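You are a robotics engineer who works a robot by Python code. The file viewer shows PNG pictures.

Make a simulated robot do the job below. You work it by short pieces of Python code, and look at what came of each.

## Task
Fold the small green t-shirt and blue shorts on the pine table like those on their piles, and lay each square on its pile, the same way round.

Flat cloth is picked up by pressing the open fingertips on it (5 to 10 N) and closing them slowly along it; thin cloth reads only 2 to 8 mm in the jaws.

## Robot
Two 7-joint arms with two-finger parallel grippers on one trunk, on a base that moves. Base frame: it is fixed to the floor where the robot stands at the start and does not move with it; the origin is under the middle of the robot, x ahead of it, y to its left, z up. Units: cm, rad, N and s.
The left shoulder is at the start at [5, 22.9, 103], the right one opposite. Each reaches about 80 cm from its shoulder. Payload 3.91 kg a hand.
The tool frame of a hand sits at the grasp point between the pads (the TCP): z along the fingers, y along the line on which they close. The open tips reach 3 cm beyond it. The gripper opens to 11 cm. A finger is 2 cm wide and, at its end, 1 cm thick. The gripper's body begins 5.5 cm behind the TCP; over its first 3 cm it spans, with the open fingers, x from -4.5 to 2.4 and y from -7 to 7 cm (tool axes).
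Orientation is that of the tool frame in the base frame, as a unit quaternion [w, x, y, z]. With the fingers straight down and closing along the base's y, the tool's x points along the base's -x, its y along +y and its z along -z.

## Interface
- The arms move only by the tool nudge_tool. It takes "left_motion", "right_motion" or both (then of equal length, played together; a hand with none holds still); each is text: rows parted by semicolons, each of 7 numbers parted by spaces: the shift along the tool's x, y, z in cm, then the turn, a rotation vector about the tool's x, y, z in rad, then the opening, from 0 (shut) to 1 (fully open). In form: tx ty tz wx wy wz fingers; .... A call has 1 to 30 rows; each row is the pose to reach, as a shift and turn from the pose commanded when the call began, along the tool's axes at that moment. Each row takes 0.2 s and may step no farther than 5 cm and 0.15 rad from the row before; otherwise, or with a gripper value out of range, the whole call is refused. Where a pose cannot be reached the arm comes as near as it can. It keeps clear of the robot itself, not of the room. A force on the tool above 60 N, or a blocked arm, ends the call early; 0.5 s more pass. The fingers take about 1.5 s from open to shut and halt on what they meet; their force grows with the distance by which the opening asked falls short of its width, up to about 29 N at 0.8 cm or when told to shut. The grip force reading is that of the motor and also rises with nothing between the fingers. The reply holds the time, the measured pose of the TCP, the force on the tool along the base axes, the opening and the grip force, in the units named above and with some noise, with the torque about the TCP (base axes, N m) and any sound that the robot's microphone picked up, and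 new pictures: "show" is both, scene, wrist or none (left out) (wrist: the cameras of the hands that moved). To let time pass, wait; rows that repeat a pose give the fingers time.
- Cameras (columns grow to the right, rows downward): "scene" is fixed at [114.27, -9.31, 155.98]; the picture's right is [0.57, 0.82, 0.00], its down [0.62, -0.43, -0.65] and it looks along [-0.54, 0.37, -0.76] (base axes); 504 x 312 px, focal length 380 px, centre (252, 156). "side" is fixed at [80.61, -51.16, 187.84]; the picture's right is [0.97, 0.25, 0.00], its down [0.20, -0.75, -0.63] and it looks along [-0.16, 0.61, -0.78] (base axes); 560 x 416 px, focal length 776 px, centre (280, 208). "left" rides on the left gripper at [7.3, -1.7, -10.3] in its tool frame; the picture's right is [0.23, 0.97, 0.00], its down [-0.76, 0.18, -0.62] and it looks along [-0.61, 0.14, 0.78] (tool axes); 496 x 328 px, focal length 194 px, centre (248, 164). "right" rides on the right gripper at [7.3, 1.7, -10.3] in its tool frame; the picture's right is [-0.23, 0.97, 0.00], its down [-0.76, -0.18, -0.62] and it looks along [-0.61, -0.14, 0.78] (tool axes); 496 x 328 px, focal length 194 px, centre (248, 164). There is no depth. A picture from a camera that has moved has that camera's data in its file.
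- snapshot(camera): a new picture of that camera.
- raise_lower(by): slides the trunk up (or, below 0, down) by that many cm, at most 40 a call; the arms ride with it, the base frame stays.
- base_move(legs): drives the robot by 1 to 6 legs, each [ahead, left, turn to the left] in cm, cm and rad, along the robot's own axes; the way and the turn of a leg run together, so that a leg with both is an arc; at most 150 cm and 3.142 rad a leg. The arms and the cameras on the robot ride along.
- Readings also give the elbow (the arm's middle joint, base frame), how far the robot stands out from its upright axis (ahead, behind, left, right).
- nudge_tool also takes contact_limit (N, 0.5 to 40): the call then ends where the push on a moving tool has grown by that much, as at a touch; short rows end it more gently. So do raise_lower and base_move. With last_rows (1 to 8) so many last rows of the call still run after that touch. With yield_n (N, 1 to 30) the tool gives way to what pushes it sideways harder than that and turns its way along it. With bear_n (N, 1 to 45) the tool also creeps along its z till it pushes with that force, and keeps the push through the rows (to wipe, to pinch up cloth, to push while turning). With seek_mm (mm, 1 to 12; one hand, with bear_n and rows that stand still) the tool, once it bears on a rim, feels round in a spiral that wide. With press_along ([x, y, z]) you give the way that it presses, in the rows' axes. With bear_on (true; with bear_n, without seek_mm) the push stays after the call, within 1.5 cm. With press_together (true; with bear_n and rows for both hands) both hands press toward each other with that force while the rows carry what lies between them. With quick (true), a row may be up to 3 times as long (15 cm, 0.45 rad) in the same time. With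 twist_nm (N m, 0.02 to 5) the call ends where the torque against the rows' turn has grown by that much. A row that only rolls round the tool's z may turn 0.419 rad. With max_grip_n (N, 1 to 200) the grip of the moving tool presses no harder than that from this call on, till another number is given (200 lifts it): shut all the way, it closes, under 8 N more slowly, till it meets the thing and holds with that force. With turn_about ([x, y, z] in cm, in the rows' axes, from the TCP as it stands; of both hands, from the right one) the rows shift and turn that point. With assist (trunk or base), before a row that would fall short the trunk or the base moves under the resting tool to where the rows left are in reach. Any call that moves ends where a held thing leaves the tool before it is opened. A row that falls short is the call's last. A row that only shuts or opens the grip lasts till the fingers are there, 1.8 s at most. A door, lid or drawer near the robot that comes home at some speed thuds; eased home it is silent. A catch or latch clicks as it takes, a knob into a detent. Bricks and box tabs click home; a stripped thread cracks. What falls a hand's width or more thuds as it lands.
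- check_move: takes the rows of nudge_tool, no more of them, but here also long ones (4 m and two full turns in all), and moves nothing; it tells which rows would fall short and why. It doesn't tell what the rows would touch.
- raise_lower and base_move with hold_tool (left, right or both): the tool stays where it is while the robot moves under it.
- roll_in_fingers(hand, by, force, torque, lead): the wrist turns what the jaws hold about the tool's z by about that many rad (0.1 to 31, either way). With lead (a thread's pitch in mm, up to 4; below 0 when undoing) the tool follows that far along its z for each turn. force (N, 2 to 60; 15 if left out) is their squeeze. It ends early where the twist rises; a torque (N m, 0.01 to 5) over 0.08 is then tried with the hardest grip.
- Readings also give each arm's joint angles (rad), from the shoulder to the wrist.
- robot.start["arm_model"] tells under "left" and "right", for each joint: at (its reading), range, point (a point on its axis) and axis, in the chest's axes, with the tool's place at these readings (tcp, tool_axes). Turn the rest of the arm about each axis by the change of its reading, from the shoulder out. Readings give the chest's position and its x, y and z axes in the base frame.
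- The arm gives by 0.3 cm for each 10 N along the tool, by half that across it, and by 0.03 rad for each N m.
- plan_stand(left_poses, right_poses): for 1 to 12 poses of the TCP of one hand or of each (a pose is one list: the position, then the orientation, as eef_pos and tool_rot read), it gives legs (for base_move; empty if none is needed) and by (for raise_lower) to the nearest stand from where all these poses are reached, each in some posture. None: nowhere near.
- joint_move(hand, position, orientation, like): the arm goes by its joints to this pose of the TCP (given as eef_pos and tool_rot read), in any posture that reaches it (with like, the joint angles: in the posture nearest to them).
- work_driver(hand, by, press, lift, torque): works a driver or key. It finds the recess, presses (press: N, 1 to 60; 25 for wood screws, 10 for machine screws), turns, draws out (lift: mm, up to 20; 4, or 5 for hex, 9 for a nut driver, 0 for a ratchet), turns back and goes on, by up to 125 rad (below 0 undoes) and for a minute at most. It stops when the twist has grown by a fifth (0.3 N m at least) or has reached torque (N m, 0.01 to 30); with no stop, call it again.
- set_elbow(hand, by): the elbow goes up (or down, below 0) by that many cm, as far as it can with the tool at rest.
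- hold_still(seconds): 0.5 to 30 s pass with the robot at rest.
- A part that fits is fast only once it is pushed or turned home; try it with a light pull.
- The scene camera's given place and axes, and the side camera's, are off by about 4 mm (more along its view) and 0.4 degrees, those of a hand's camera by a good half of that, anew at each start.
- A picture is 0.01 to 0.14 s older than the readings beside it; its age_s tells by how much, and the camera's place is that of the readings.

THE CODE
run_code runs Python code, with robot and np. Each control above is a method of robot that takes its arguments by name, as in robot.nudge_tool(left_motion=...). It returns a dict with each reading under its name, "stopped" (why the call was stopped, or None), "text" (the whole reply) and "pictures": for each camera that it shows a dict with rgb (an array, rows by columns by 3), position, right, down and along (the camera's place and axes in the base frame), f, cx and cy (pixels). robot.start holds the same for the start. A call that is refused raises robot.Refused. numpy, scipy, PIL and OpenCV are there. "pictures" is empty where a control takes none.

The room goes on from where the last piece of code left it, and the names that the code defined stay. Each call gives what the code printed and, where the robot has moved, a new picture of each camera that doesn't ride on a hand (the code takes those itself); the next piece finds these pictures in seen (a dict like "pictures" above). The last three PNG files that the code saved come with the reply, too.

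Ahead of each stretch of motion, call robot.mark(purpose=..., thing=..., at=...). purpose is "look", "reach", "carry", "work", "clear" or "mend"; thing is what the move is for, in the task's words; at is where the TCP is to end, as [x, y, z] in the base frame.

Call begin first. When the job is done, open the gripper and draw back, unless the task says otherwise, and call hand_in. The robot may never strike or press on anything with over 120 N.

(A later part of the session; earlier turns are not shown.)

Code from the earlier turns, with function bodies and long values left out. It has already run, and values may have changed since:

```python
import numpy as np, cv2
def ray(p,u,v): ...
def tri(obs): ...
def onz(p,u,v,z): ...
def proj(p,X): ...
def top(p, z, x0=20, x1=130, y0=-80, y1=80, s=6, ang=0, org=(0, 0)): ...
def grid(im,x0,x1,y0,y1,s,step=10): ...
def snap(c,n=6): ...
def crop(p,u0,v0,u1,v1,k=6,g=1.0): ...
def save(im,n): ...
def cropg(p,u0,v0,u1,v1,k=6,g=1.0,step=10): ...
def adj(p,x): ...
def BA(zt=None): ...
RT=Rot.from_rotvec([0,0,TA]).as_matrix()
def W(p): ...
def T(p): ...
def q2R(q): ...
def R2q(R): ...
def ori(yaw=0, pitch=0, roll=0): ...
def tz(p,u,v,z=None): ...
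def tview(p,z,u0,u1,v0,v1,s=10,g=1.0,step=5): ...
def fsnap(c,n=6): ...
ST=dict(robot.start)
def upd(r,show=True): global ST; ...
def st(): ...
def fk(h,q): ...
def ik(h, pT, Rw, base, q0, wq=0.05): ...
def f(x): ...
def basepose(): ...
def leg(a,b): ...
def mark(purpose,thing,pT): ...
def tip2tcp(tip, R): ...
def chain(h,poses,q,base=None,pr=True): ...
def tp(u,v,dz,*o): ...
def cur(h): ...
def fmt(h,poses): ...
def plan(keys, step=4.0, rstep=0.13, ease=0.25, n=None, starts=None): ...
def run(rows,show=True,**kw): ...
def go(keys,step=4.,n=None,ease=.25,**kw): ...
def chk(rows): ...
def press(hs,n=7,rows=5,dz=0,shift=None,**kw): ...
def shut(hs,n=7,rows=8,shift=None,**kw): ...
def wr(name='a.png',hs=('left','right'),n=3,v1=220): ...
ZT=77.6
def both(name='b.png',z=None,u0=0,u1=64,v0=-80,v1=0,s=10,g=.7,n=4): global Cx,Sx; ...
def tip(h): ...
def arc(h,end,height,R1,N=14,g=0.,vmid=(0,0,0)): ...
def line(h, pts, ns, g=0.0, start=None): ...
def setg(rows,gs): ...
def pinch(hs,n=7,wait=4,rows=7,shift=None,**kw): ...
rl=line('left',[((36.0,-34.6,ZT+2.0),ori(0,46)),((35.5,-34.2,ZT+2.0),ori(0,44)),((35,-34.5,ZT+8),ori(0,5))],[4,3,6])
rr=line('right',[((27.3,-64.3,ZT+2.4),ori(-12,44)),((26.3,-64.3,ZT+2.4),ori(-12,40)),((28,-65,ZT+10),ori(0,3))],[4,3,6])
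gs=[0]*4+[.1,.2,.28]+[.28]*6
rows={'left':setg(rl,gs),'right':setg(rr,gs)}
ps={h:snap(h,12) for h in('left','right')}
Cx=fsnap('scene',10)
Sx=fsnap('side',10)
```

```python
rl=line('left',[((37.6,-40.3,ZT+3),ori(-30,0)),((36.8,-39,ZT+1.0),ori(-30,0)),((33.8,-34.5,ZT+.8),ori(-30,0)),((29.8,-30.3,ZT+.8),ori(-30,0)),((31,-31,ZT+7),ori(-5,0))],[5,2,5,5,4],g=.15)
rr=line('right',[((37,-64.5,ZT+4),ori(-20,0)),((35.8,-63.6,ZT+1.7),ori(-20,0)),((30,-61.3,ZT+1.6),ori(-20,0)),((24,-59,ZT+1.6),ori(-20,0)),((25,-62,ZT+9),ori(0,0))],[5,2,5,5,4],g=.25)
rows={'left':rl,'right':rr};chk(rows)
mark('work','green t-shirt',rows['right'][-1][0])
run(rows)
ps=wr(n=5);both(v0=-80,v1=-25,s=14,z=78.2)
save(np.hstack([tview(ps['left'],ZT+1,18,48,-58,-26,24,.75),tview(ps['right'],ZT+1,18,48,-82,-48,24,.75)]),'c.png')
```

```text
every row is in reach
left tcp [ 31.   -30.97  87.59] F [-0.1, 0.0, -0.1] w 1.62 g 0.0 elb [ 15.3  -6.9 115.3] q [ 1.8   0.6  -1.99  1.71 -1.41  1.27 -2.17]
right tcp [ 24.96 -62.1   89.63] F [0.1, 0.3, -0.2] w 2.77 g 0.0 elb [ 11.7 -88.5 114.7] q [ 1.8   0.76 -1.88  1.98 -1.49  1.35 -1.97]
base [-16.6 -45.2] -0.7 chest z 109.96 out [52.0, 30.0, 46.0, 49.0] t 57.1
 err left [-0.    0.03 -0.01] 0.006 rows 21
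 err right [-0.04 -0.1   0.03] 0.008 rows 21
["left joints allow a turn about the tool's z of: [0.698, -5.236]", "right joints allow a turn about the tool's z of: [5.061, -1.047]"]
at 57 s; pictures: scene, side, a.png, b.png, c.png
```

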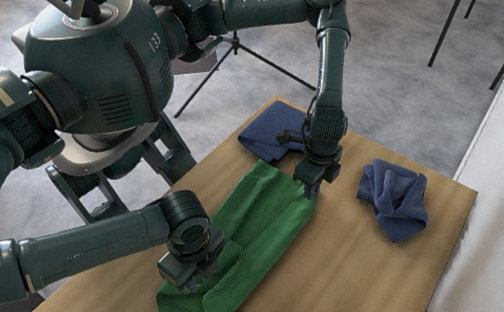

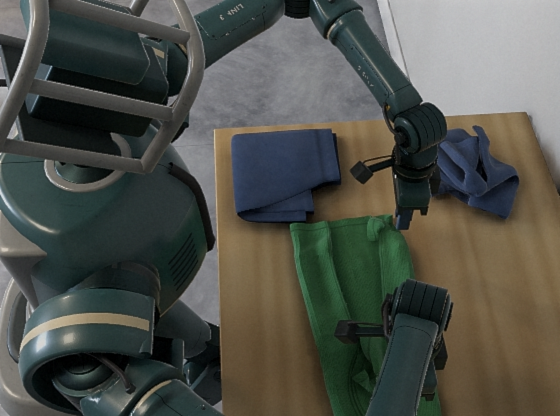

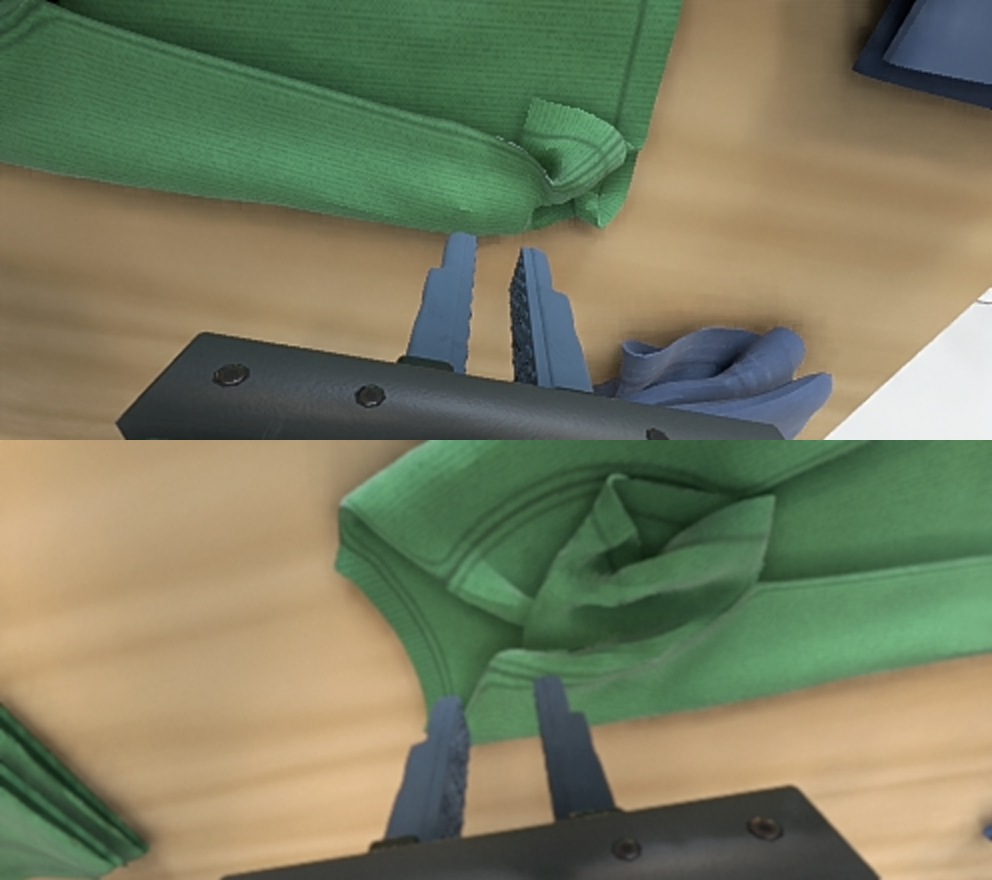

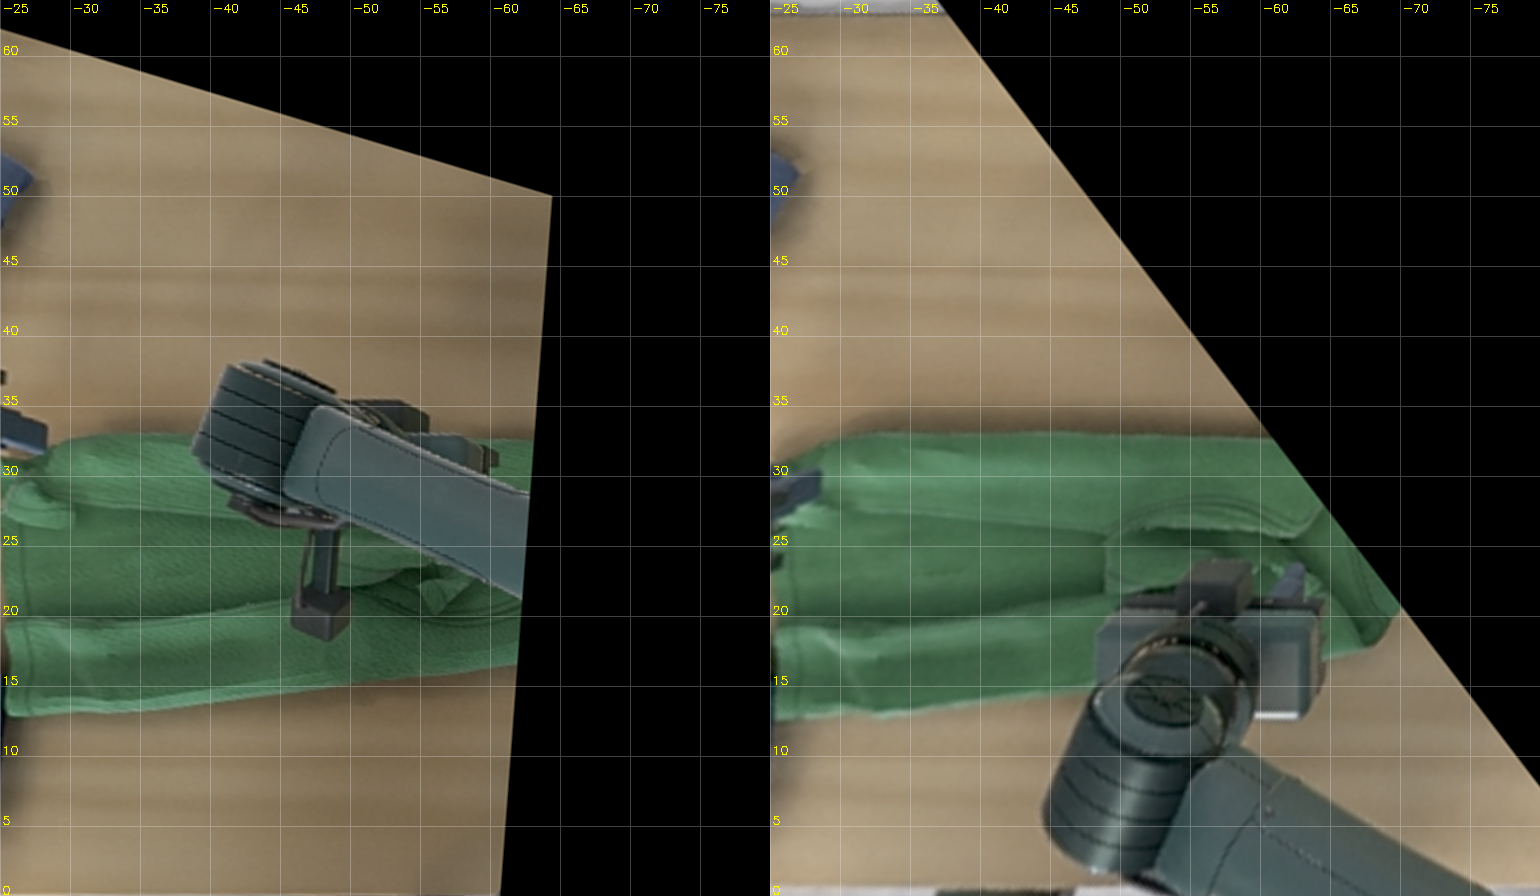

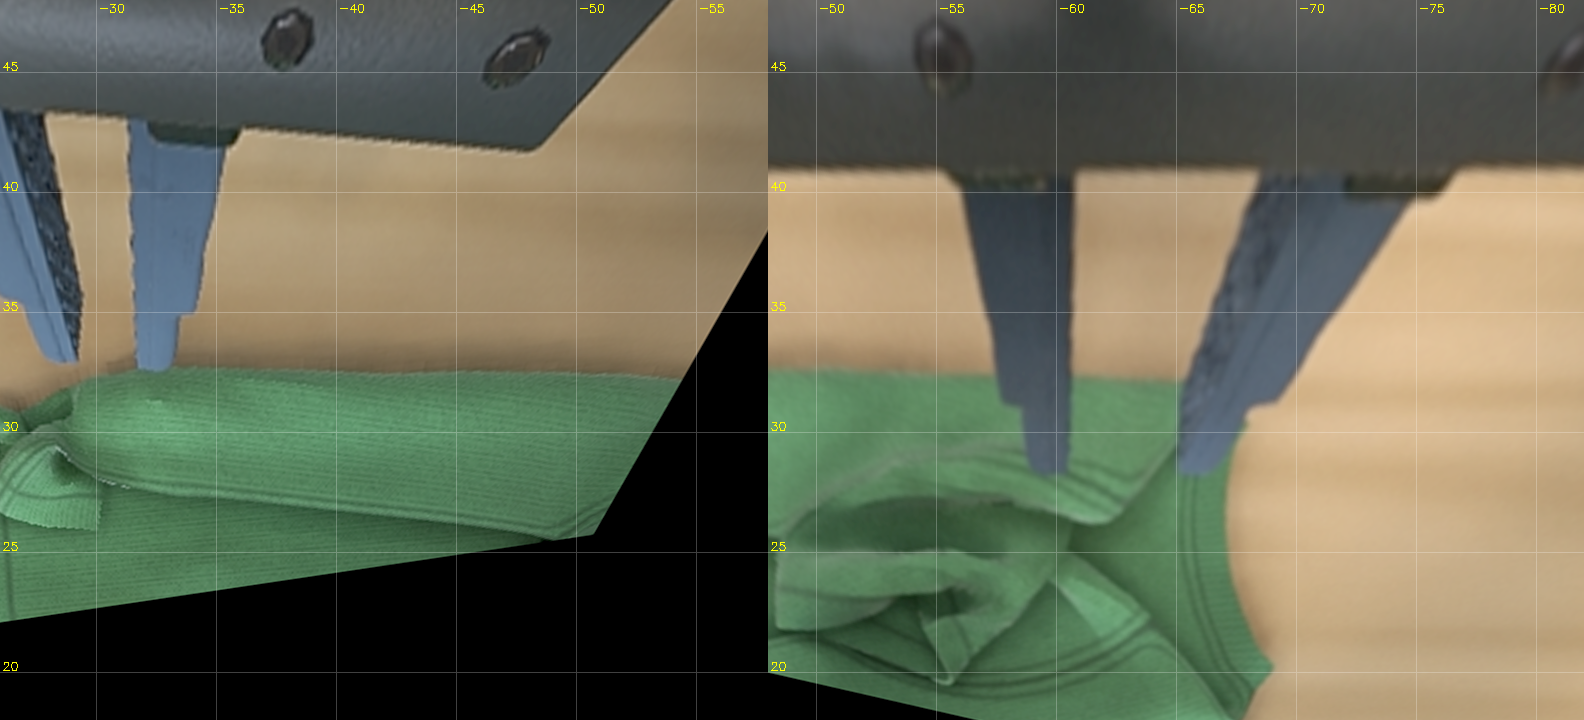

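```python
def fingerpose(pt,R,side,g):
    # TCP that puts the end of finger `side` (+1/-1 in tool y) at pt with opening g
    Rt=RT.T@R
    return np.array(pt,float)-Rt@np.array([0,side*(g*11/2+.5),3])
RLs=ori(37,0,3.5);RRs=ori(-100,0,-6.5)
hl=np.array([31.2,-32.6,ZT+1.0]);hr=np.array([31.2,-56.5,ZT+1.2])
rows=plan({'left':[(fingerpose(hl+[0,0,4],RLs,-1,0.03),RLs,.03),(fingerpose(hl,RLs,-1,0.03),RLs,.03)],
           'right':[(fingerpose(hr+[0,0,5],RRs,1,0.03),RRs,.03),(fingerpose(hr,RRs,1,0.03),RRs,.03)]},rstep=.14)
chk(rows)
mark('mend','green t-shirt',rows['right'][-1][0])
run(rows)
press(['left','right'],4,4)
ps=wr(n=3)
```

```text
every row is in reach
left tcp [ 30.93 -32.32  81.66] F [-0.2, 0.1, 0.2] w 0.36 g 0.1 elb [ 17.3 -10.1 113.5] q [ 1.73  0.48 -2.09  1.62 -1.43  1.18 -1.41]
right tcp [ 30.93 -56.39  81.78] F [0.0, 0.4, 0.1] w 0.26 g 0.1 elb [ 17.4 -79.7 112. ] q [ 1.67  0.42 -2.02  1.52 -1.33  1.22 -0.4 ]
base [-16.6 -45.2] -0.7 chest z 110.01 out [55.0, 30.0, 43.0, 41.0] t 61.0
 err left [ 0.01 -0.1   0.02] 0.003 rows 17
 err right [ 0.04  0.06 -0.08] 0.005 rows 17
["left joints allow a turn about the tool's z of: [1.571, -4.538]", "right joints allow a turn about the tool's z of: [3.665, -2.618]"]
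left tcp [ 30.91 -32.25  81.16] F [-0.3, -0.3, 2.8] w 0.36 g 0.2 elb [ 17.3 -10.1 113.2] q [ 1.72  0.48 -2.09  1.62 -1.44  1.17 -1.41]
right tcp [ 30.85 -56.39  81.25] F [0.3, 0.5, 1.8] w 0.26 g 0.2 elb [ 17.4 -79.7 111.7] q [ 1.66  0.42 -2.02  1.52 -1.34  1.21 -0.4 ]
base [-16.6 -45.2] -0.7 chest z 110.02 out [55.0, 30.0, 43.0, 41.0] t 62.3
 err left [-0.02  0.07 -0.5 ] 0.002 rows 4
 err right [-0.08 -0.01 -0.53] 0.002 rows 4
["left joints allow a turn about the tool's z of: [1.571, -4.538]", "right joints allow a turn about the tool's z of: [3.491, -2.618]"]
at 62 s; pictures: scene, side, a.png
```

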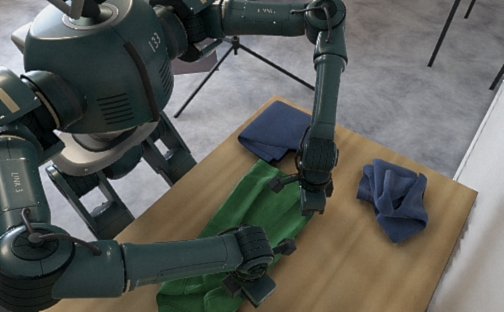

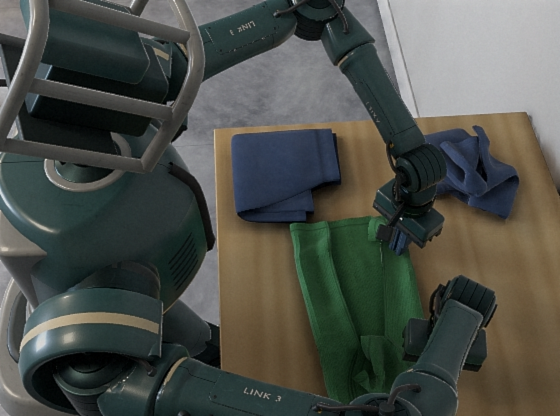

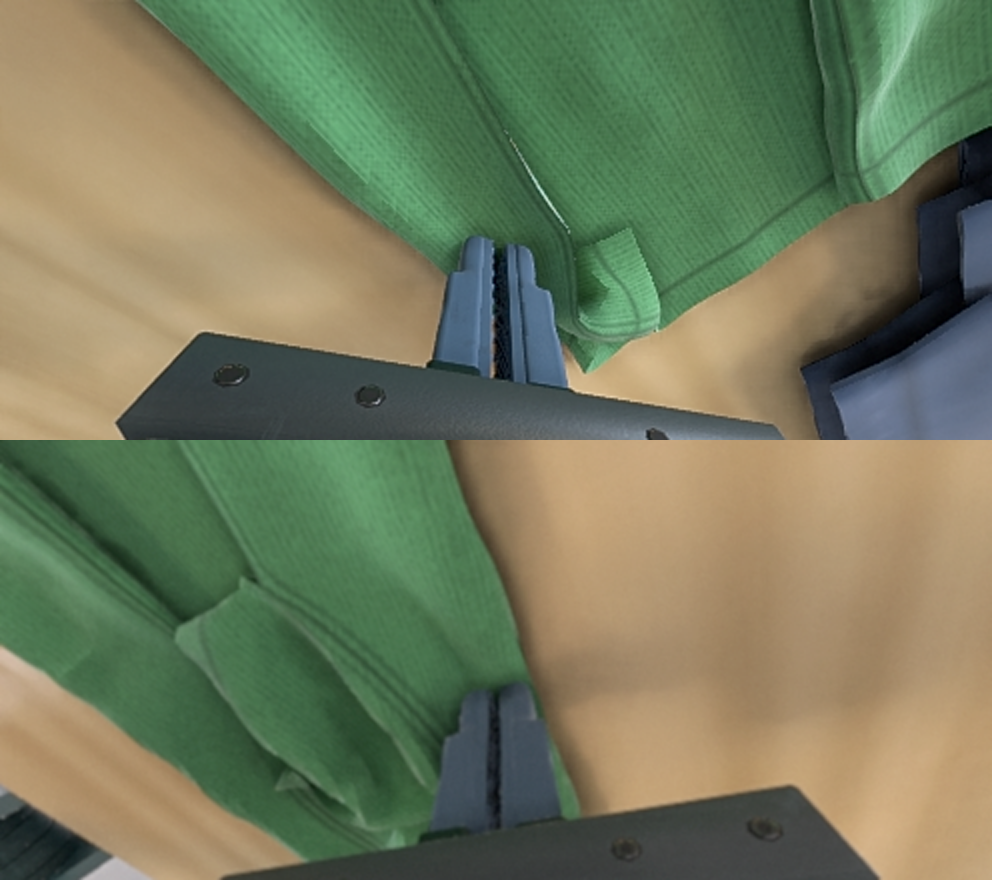

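```python
def fingerpt(h,side):
    p,R=cur(h);return p+RT.T@R@np.array([0,side*(ST[h+'_gripper_width']/2+.5),3])
def spread(h,side,g1,N=10,dz=-.05):
    pt=fingerpt(h,side)+[0,0,dz];R=cur(h)[1];g0=ST[h+'_gripper_width']/11
    return [(fingerpose(pt,R,side,g),R,g) for g in np.linspace(g0,g1,N+1)[1:]]
rows={'left':spread('left',-1,.85,12),'right':spread('right',1,1.,12)}
mark('mend','green t-shirt',rows['right'][-1][0])
run(rows)
ps=wr(n=4);both(v0=-75,v1=-20,s=14,z=78.2,u0=5,u1=45)
```

```text
left tcp [ 28.26 -28.73  81.4 ] F [0.8, -0.5, 2.5] w 9.41 g 0.7 elb [ 15.3  -6.4 113.8] q [ 1.76  0.61 -2.13  1.78 -1.5   1.16 -1.39]
right tcp [ 25.56 -55.47  81.78] F [0.4, 0.1, -0.2] w 10.96 g 0.2 elb [ 16.7 -81.1 112.8] q [ 1.7   0.47 -2.04  1.75 -1.4   1.17 -0.21]
base [-16.6 -45.2] -0.7 chest z 110.01 out [50.0, 30.0, 47.0, 42.0] t 65.1
 err left [ 0.04 -0.07  0.03] 0.005 rows 12
 err right [-0.04 -0.01 -0.04] 0.005 rows 12
["left joints allow a turn about the tool's z of: [1.571, -4.363]", "right joints allow a turn about the tool's z of: [3.316, -2.793]"]
at 66 s; pictures: scene, side, a.png, b.png
```

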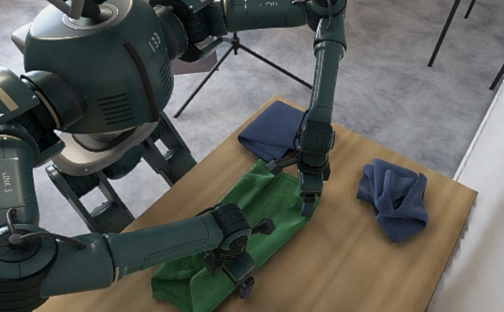

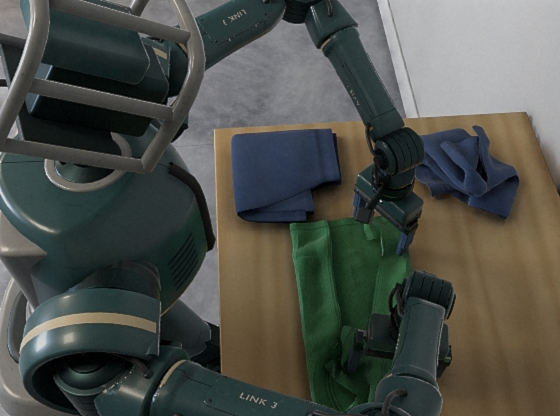

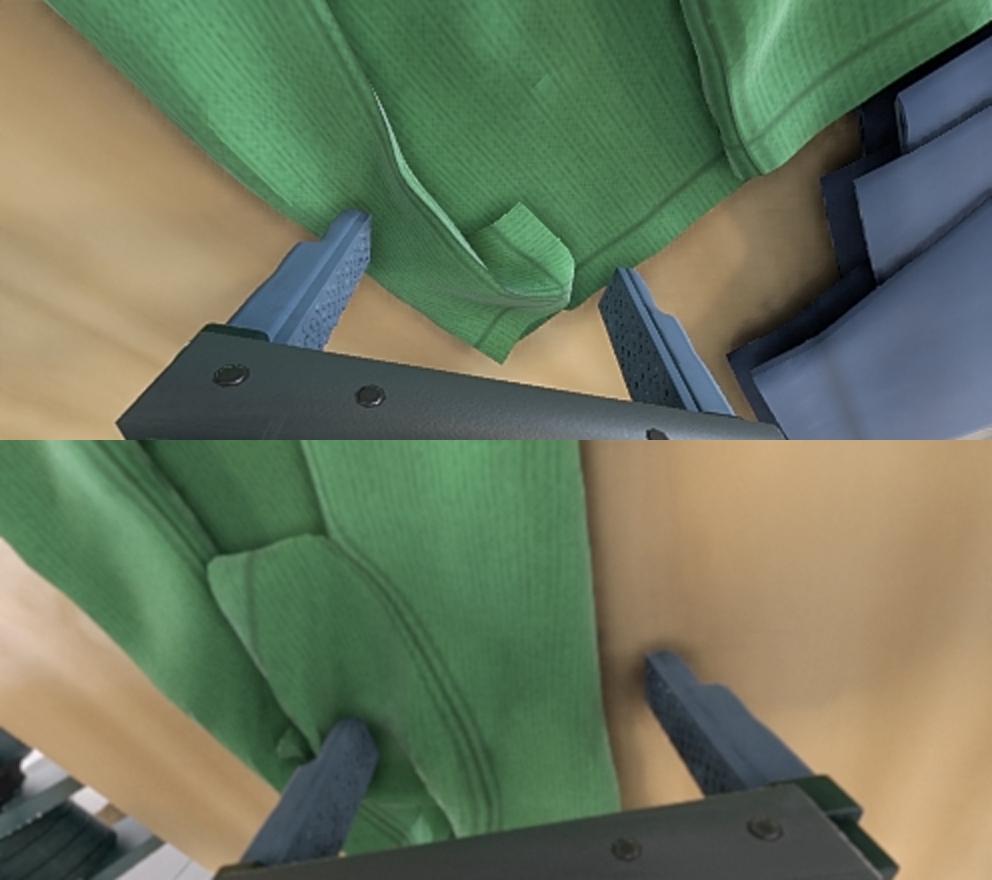

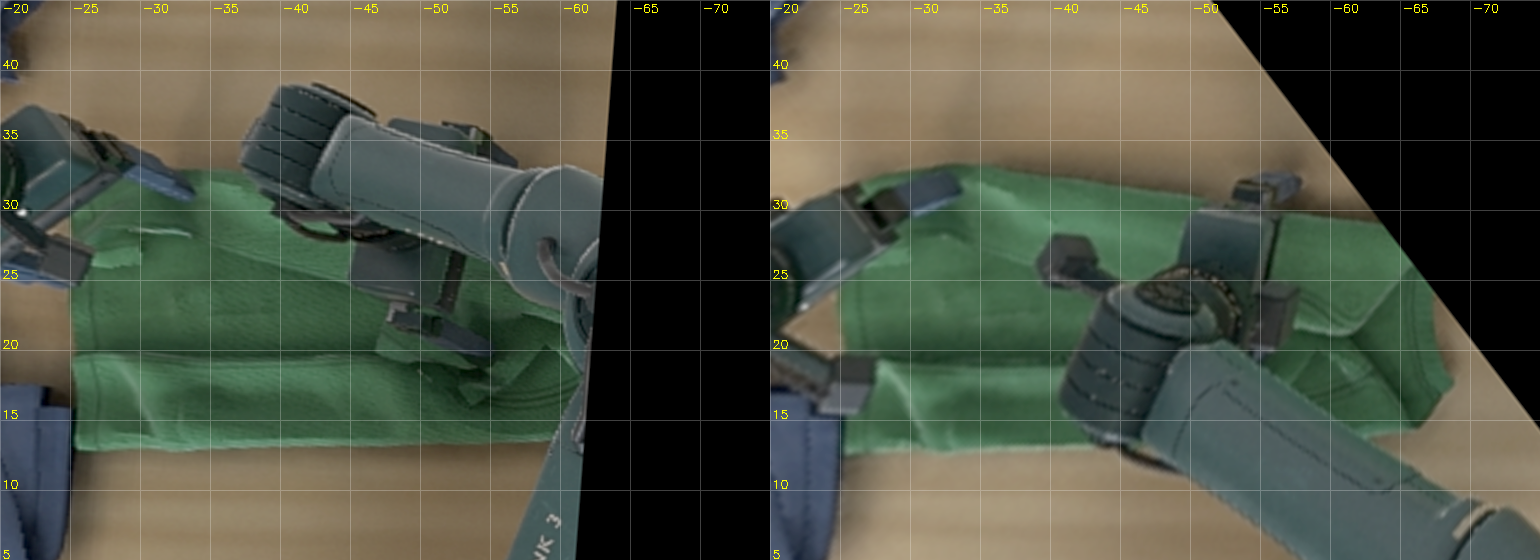

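```python
pl,Rl=cur('left');pr,Rr=cur('right')
rows=plan({'left':[(pl+[0,0,4],Rl,.85),(*tp(30,-24,11,30,0),.5)],'right':[(pr+[0,0,4],Rr,1.),(*tp(23,-62,14,-90,0),.8)]})
mark('clear','green t-shirt',rows['right'][-1][0])
run(rows)
ps=wr(n=8);both(v0=-75,v1=-20,s=14,z=78.2,u0=5,u1=45)
save(np.hstack([tview(ps['left'],ZT+1,8,38,-52,-20,24,.75),tview(ps['right'],ZT+1,8,38,-76,-42,24,.75)]),'c.png')
```

```text
left tcp [ 29.99 -23.87  91.47] F [-0.1, 0.0, -0.1] w 5.51 g 0.1 elb [ 10.9  -1.7 117.5] q [ 1.94  0.8  -2.04  1.8  -1.36  1.32 -1.69]
right tcp [ 22.99 -61.98  94.6 ] F [0.1, 0.3, -0.2] w 8.84 g 0.1 elb [ 10.2 -88.7 119.1] q [ 1.99  0.76 -1.94  2.04 -1.33  1.37 -0.39]
base [-16.6 -45.2] -0.7 chest z 110.09 out [51.0, 30.0, 51.0, 50.0] t 67.0
 err left [-0.01  0.13 -0.13] 0.007 rows 5
 err right [-0.01  0.02 -0.  ] 0.009 rows 5
["left joints allow a turn about the tool's z of: [1.222, -4.712]", "right joints allow a turn about the tool's z of: [3.665, -2.618]"]
at 67 s; pictures: scene, side, a.png, b.png, c.png
```

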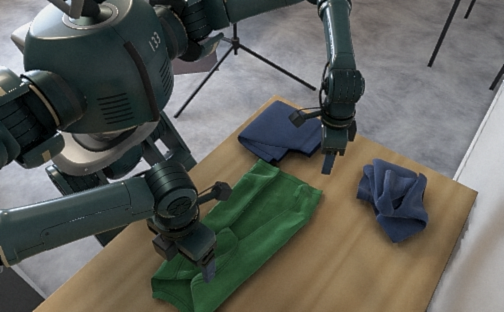

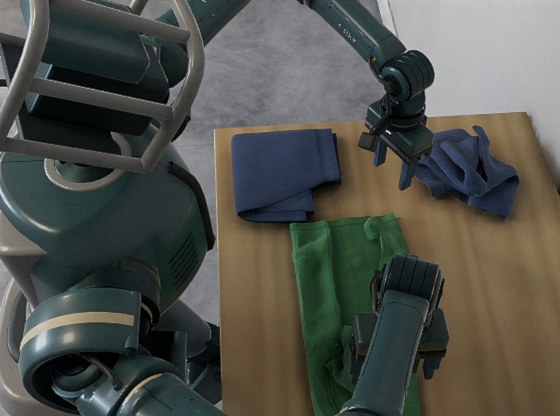

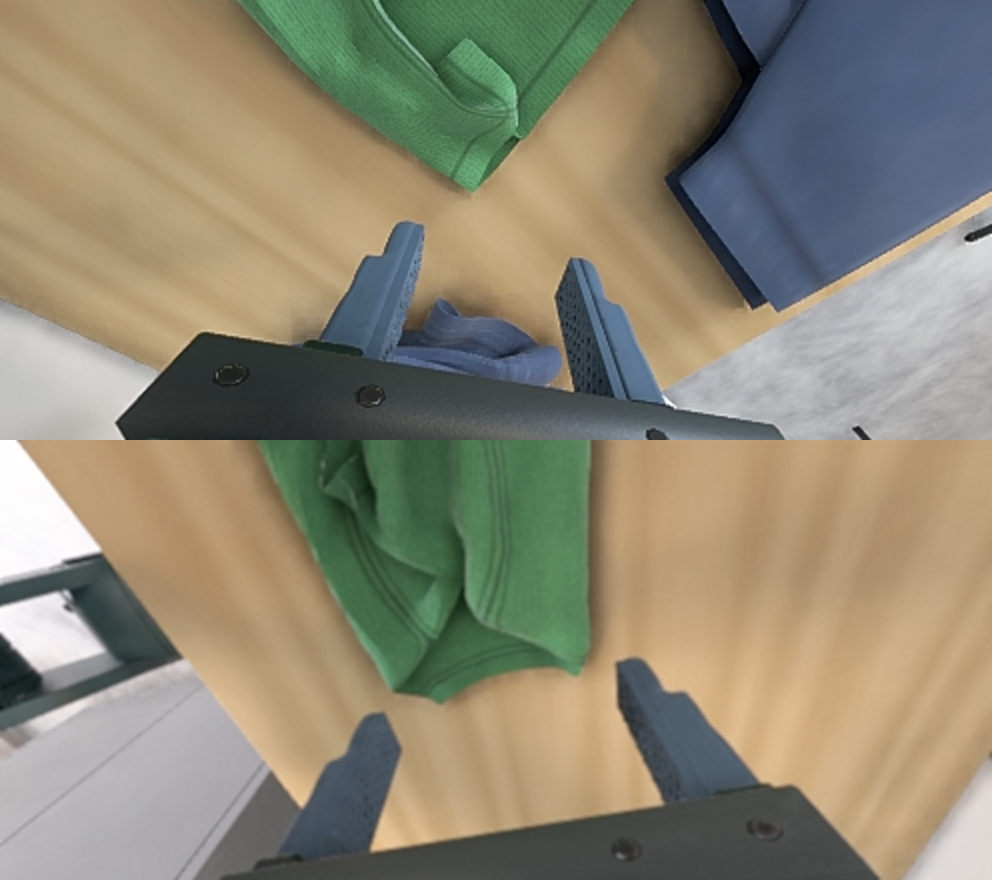

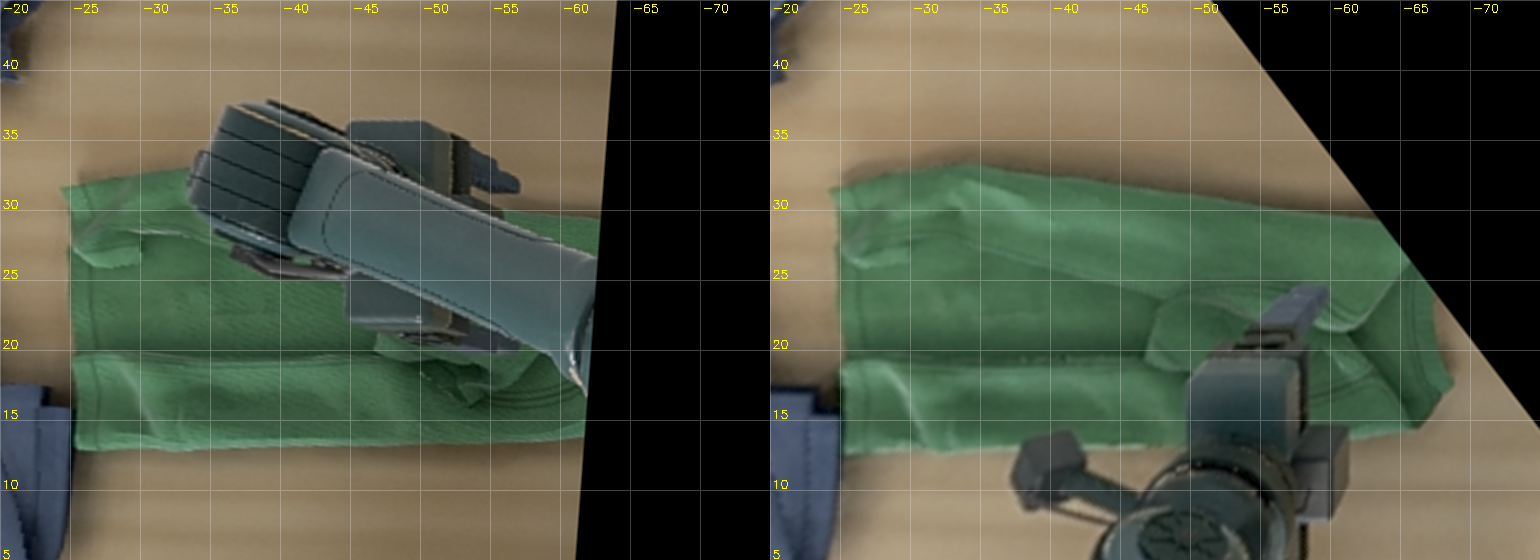

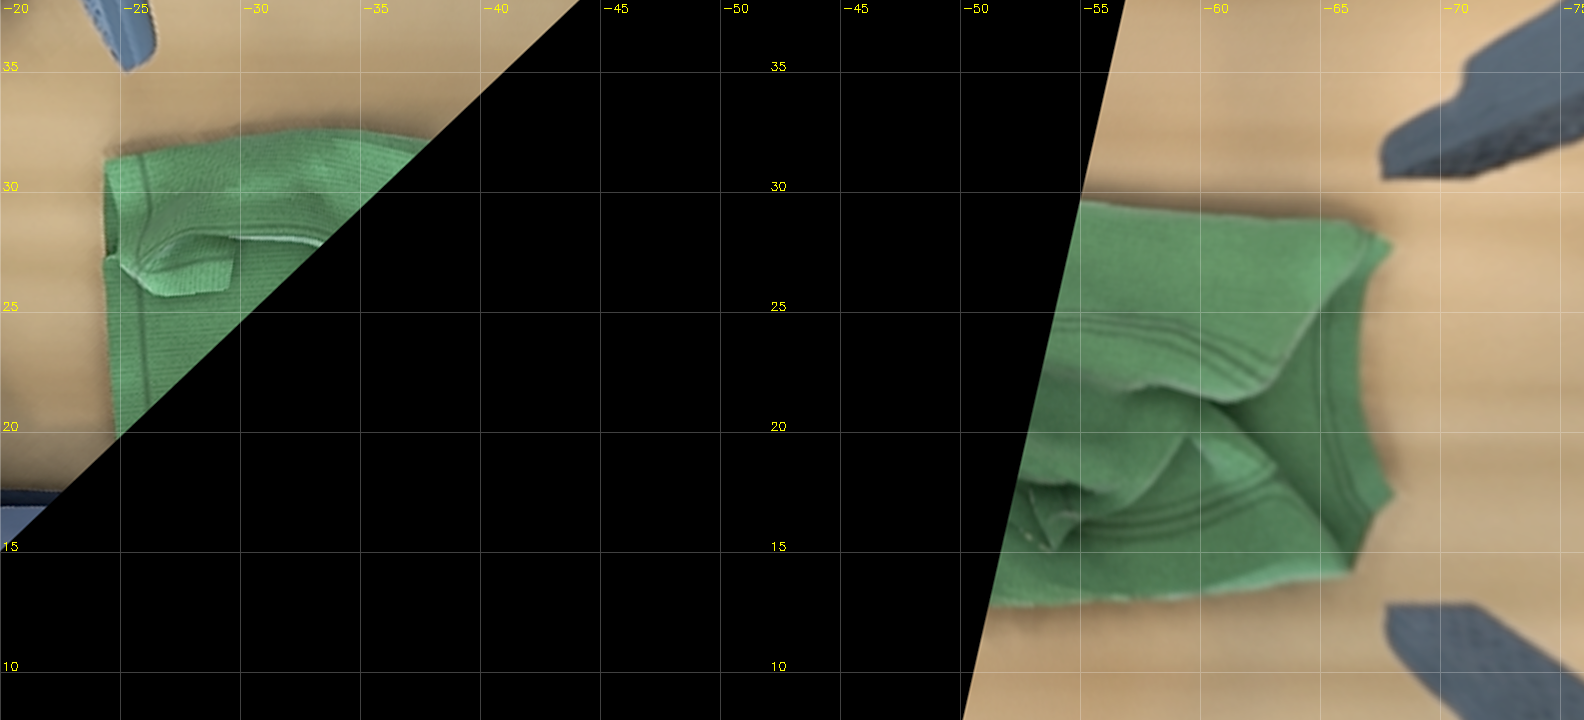

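```python
rows=plan({'left':[(*tp(23,-38,6,10,0),.5),(*tp(22.6,-40,.8,0,0),.5)],'right':[(*tp(24,-61,7,-90,0),.15),(*tp(24.3,-61,3.0,-90,0),.03)]})
chk(rows)
mark('mend','green t-shirt',rows['left'][-1][0])
run(rows)
press(['left'],6,4,bear_on=True)
rr=line('right',[((24.6,-61,ZT+.95),ori(-90,0)),((29.6,-61,ZT+.85),ori(-90,0)),((28,-60,ZT+8),ori(-90,0))],[2,8,4],g=.03)
mark('mend','green t-shirt',rr[-1][0])
run({'right':rr})
ps=wr(n=6);both(v0=-75,v1=-20,s=14,z=78.2,u0=5,u1=45)
save(np.hstack([tview(ps['left'],ZT+1,8,38,-58,-24,24,.75),tview(ps['right'],ZT+1,8,38,-76,-44,24,.75)]),'c.png')
```

```text
every row is in reach
left tcp [ 22.5  -40.03  81.42] F [-0.1, 0.2, 0.1] w 5.51 g 0.1 elb [ 18.4 -13.3 113.5] q [ 1.72  0.37 -2.06  1.89 -1.56  1.12 -1.66]
right tcp [ 24.41 -61.06  83.59] F [-0.1, -0.2, -0.1] w 0.4 g 0.2 elb [ 13.4 -86.5 114.4] q [ 1.78  0.67 -2.08  1.96 -1.55  1.16 -0.33]
base [-16.6 -45.2] -0.7 chest z 109.95 out [47.0, 30.0, 39.0, 48.0] t 69.1
 err left [-0.1  -0.03  0.02] 0.008 rows 7
 err right [ 0.11 -0.06 -0.01] 0.004 rows 7
["left joints allow a turn about the tool's z of: [1.222, -4.887]", "right joints allow a turn about the tool's z of: [3.316, -2.618]"]
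left tcp [ 22.47 -40.02  80.93] F [-1.1, 0.8, 6.0] w 5.51 g 0.1 elb [ 18.5 -13.4 113.2] q [ 1.71  0.36 -2.06  1.88 -1.57  1.12 -1.65]
right tcp [ 24.38 -61.03  83.63] F [-0.1, -0.1, 0.0] w 0.4 g 0.0 elb [ 13.4 -86.4 114.4] q [ 1.78  0.67 -2.08  1.96 -1.55  1.16 -0.33]
base [-16.6 -45.2] -0.7 chest z 109.96 out [47.0, 30.0, 39.0, 48.0] t 70.2
 err left [-0.03  0.01 -0.49] 0.003 rows 4
["left joints allow a turn about the tool's z of: [1.222, -4.538]"]
left tcp [ 22.47 -40.03  80.94] F [-1.2, 0.9, 6.1] w 5.51 g 0.1 elb [ 18.6 -13.5 113.2] q [ 1.71  0.36 -2.06  1.88 -1.58  1.12 -1.65]
right tcp [ 28.   -59.98  88.65] F [0.1, 0.0, -0.4] w 0.33 g 0.0 elb [ 14.  -85.  116.4] q [ 1.84  0.61 -2.    1.83 -1.42  1.26 -0.44]
base [-16.6 -45.2] -0.7 chest z 110.05 out [50.0, 30.0, 39.0, 46.0] t 73.4
 err right [0.   0.02 0.05] 0.006 rows 14
["right joints allow a turn about the tool's z of: [3.665, -2.443]"]
at 73 s; pictures: scene, side, a.png, b.png, c.png
```

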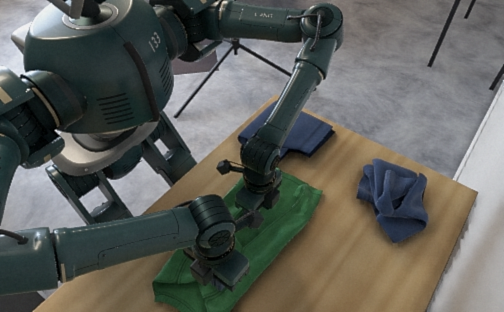

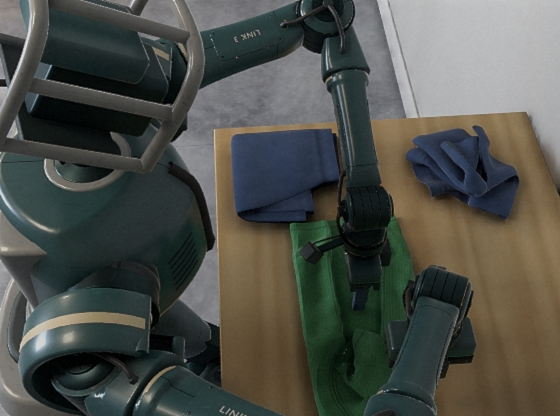

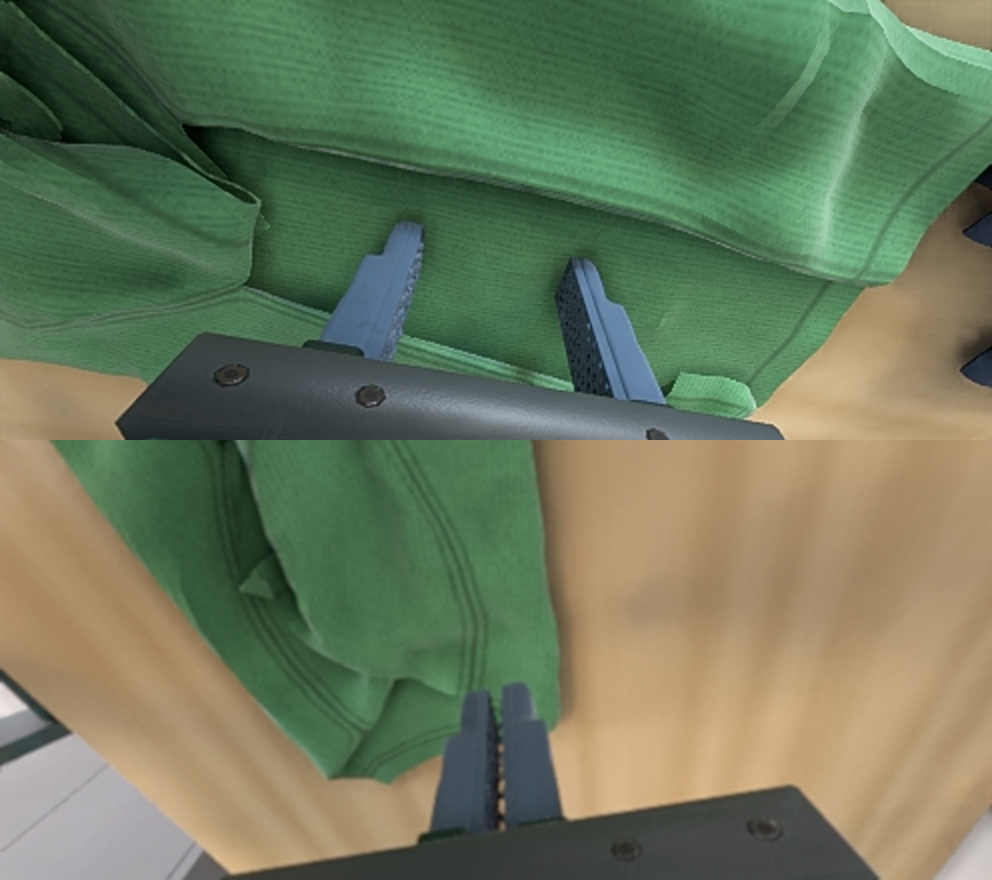

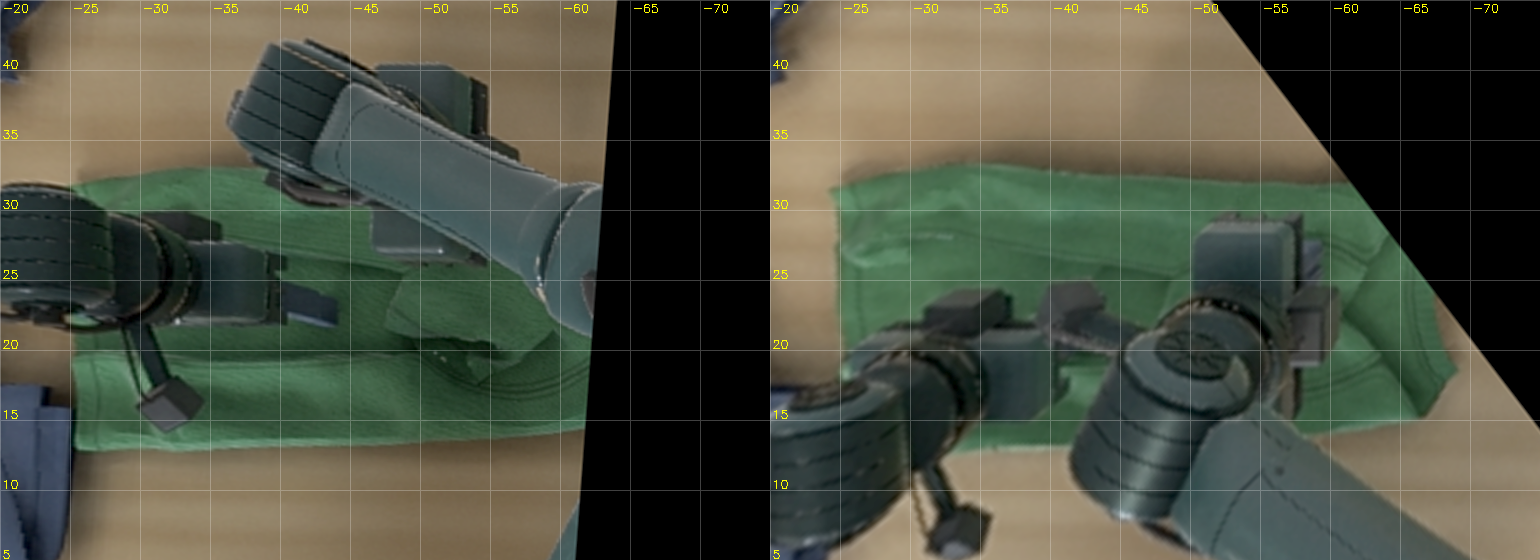

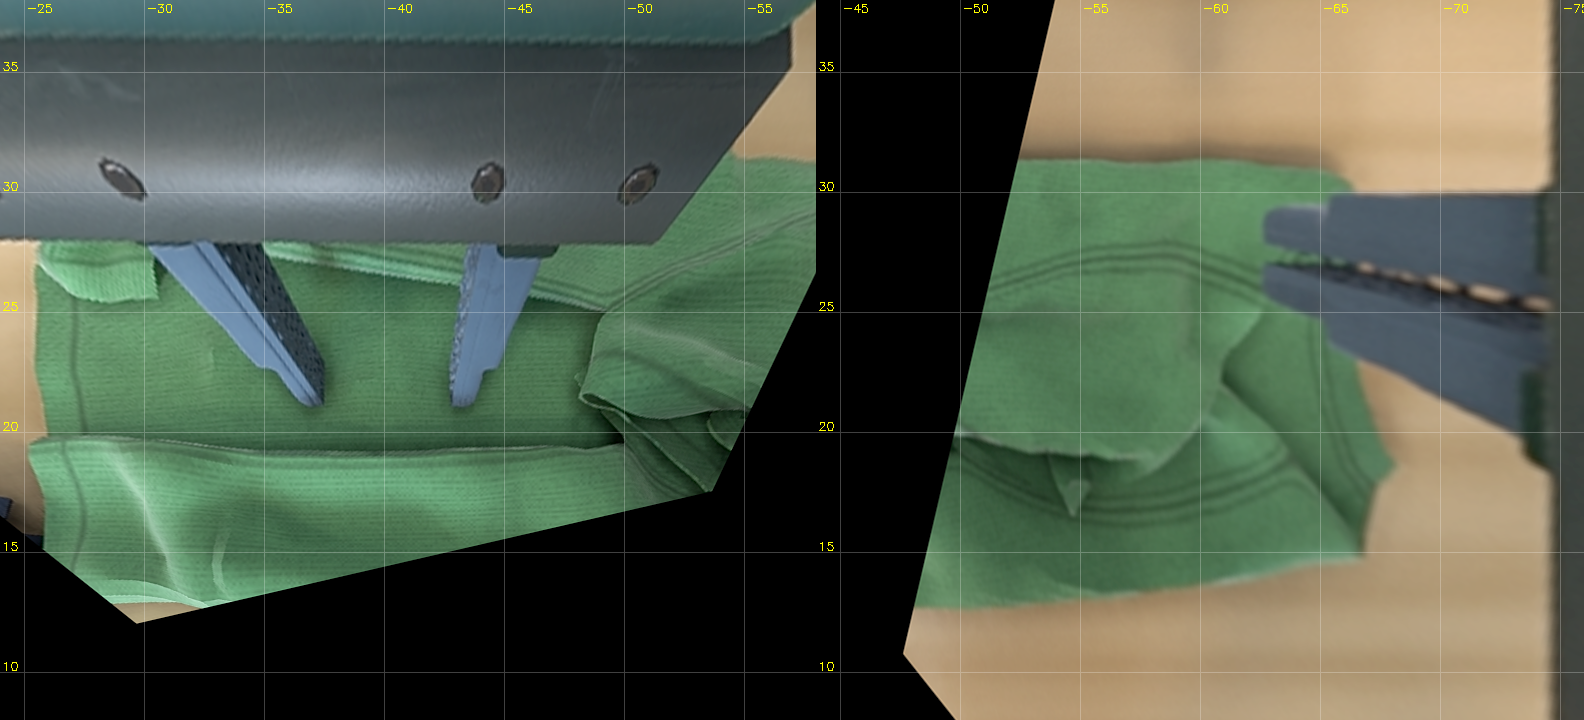

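```python
rows=plan({'left':[(*tp(22.6,-39.5,5,12,-5),.6),(*tp(22.7,-44,8,90,-35),.95)],'right':[(*tp(25.5,-64,7,-90,-12),.25),(*tp(23.4,-64.6,2.2,-90,-30),.35)]},rstep=.14)
chk(rows)
mark('reach','green t-shirt',rows['right'][-1][0])
run(rows)
ps=wr(n=6)
save(np.hstack([tview(ps['left'],ZT+1,8,38,-66,-32,24,.75),tview(ps['right'],ZT+.3,8,38,-76,-44,24,.75)]),'c.png')
```

```text
every row is in reach
left tcp [ 22.72 -42.24  87.85] F [-0.1, 0.4, -0.1] w 10.3 g 0.0 elb [ 13.9  -4.4 113.5] q [ 1.74  0.7  -2.    2.04 -1.35  0.63 -0.4 ]
right tcp [ 23.35 -66.05  82.27] F [-0.4, -0.2, -0.7] w 3.76 g 0.1 elb [  3.7 -95.4 109.9] q [ 1.62  1.11 -2.01  1.96 -1.25  0.84 -0.95]
base [-16.6 -45.2] -0.7 chest z 110.05 out [46.0, 30.0, 48.0, 57.0] t 76.9
 err left [ 0.02  0.04 -0.21] 0.011 rows 15
 err right [-0.05  0.05 -0.13] 0.004 rows 15
["left joints allow a turn about the tool's z of: [2.618, -4.189]", "right joints allow a turn about the tool's z of: [4.189, -2.094]"]
at 77 s; pictures: scene, side, a.png, c.png
```

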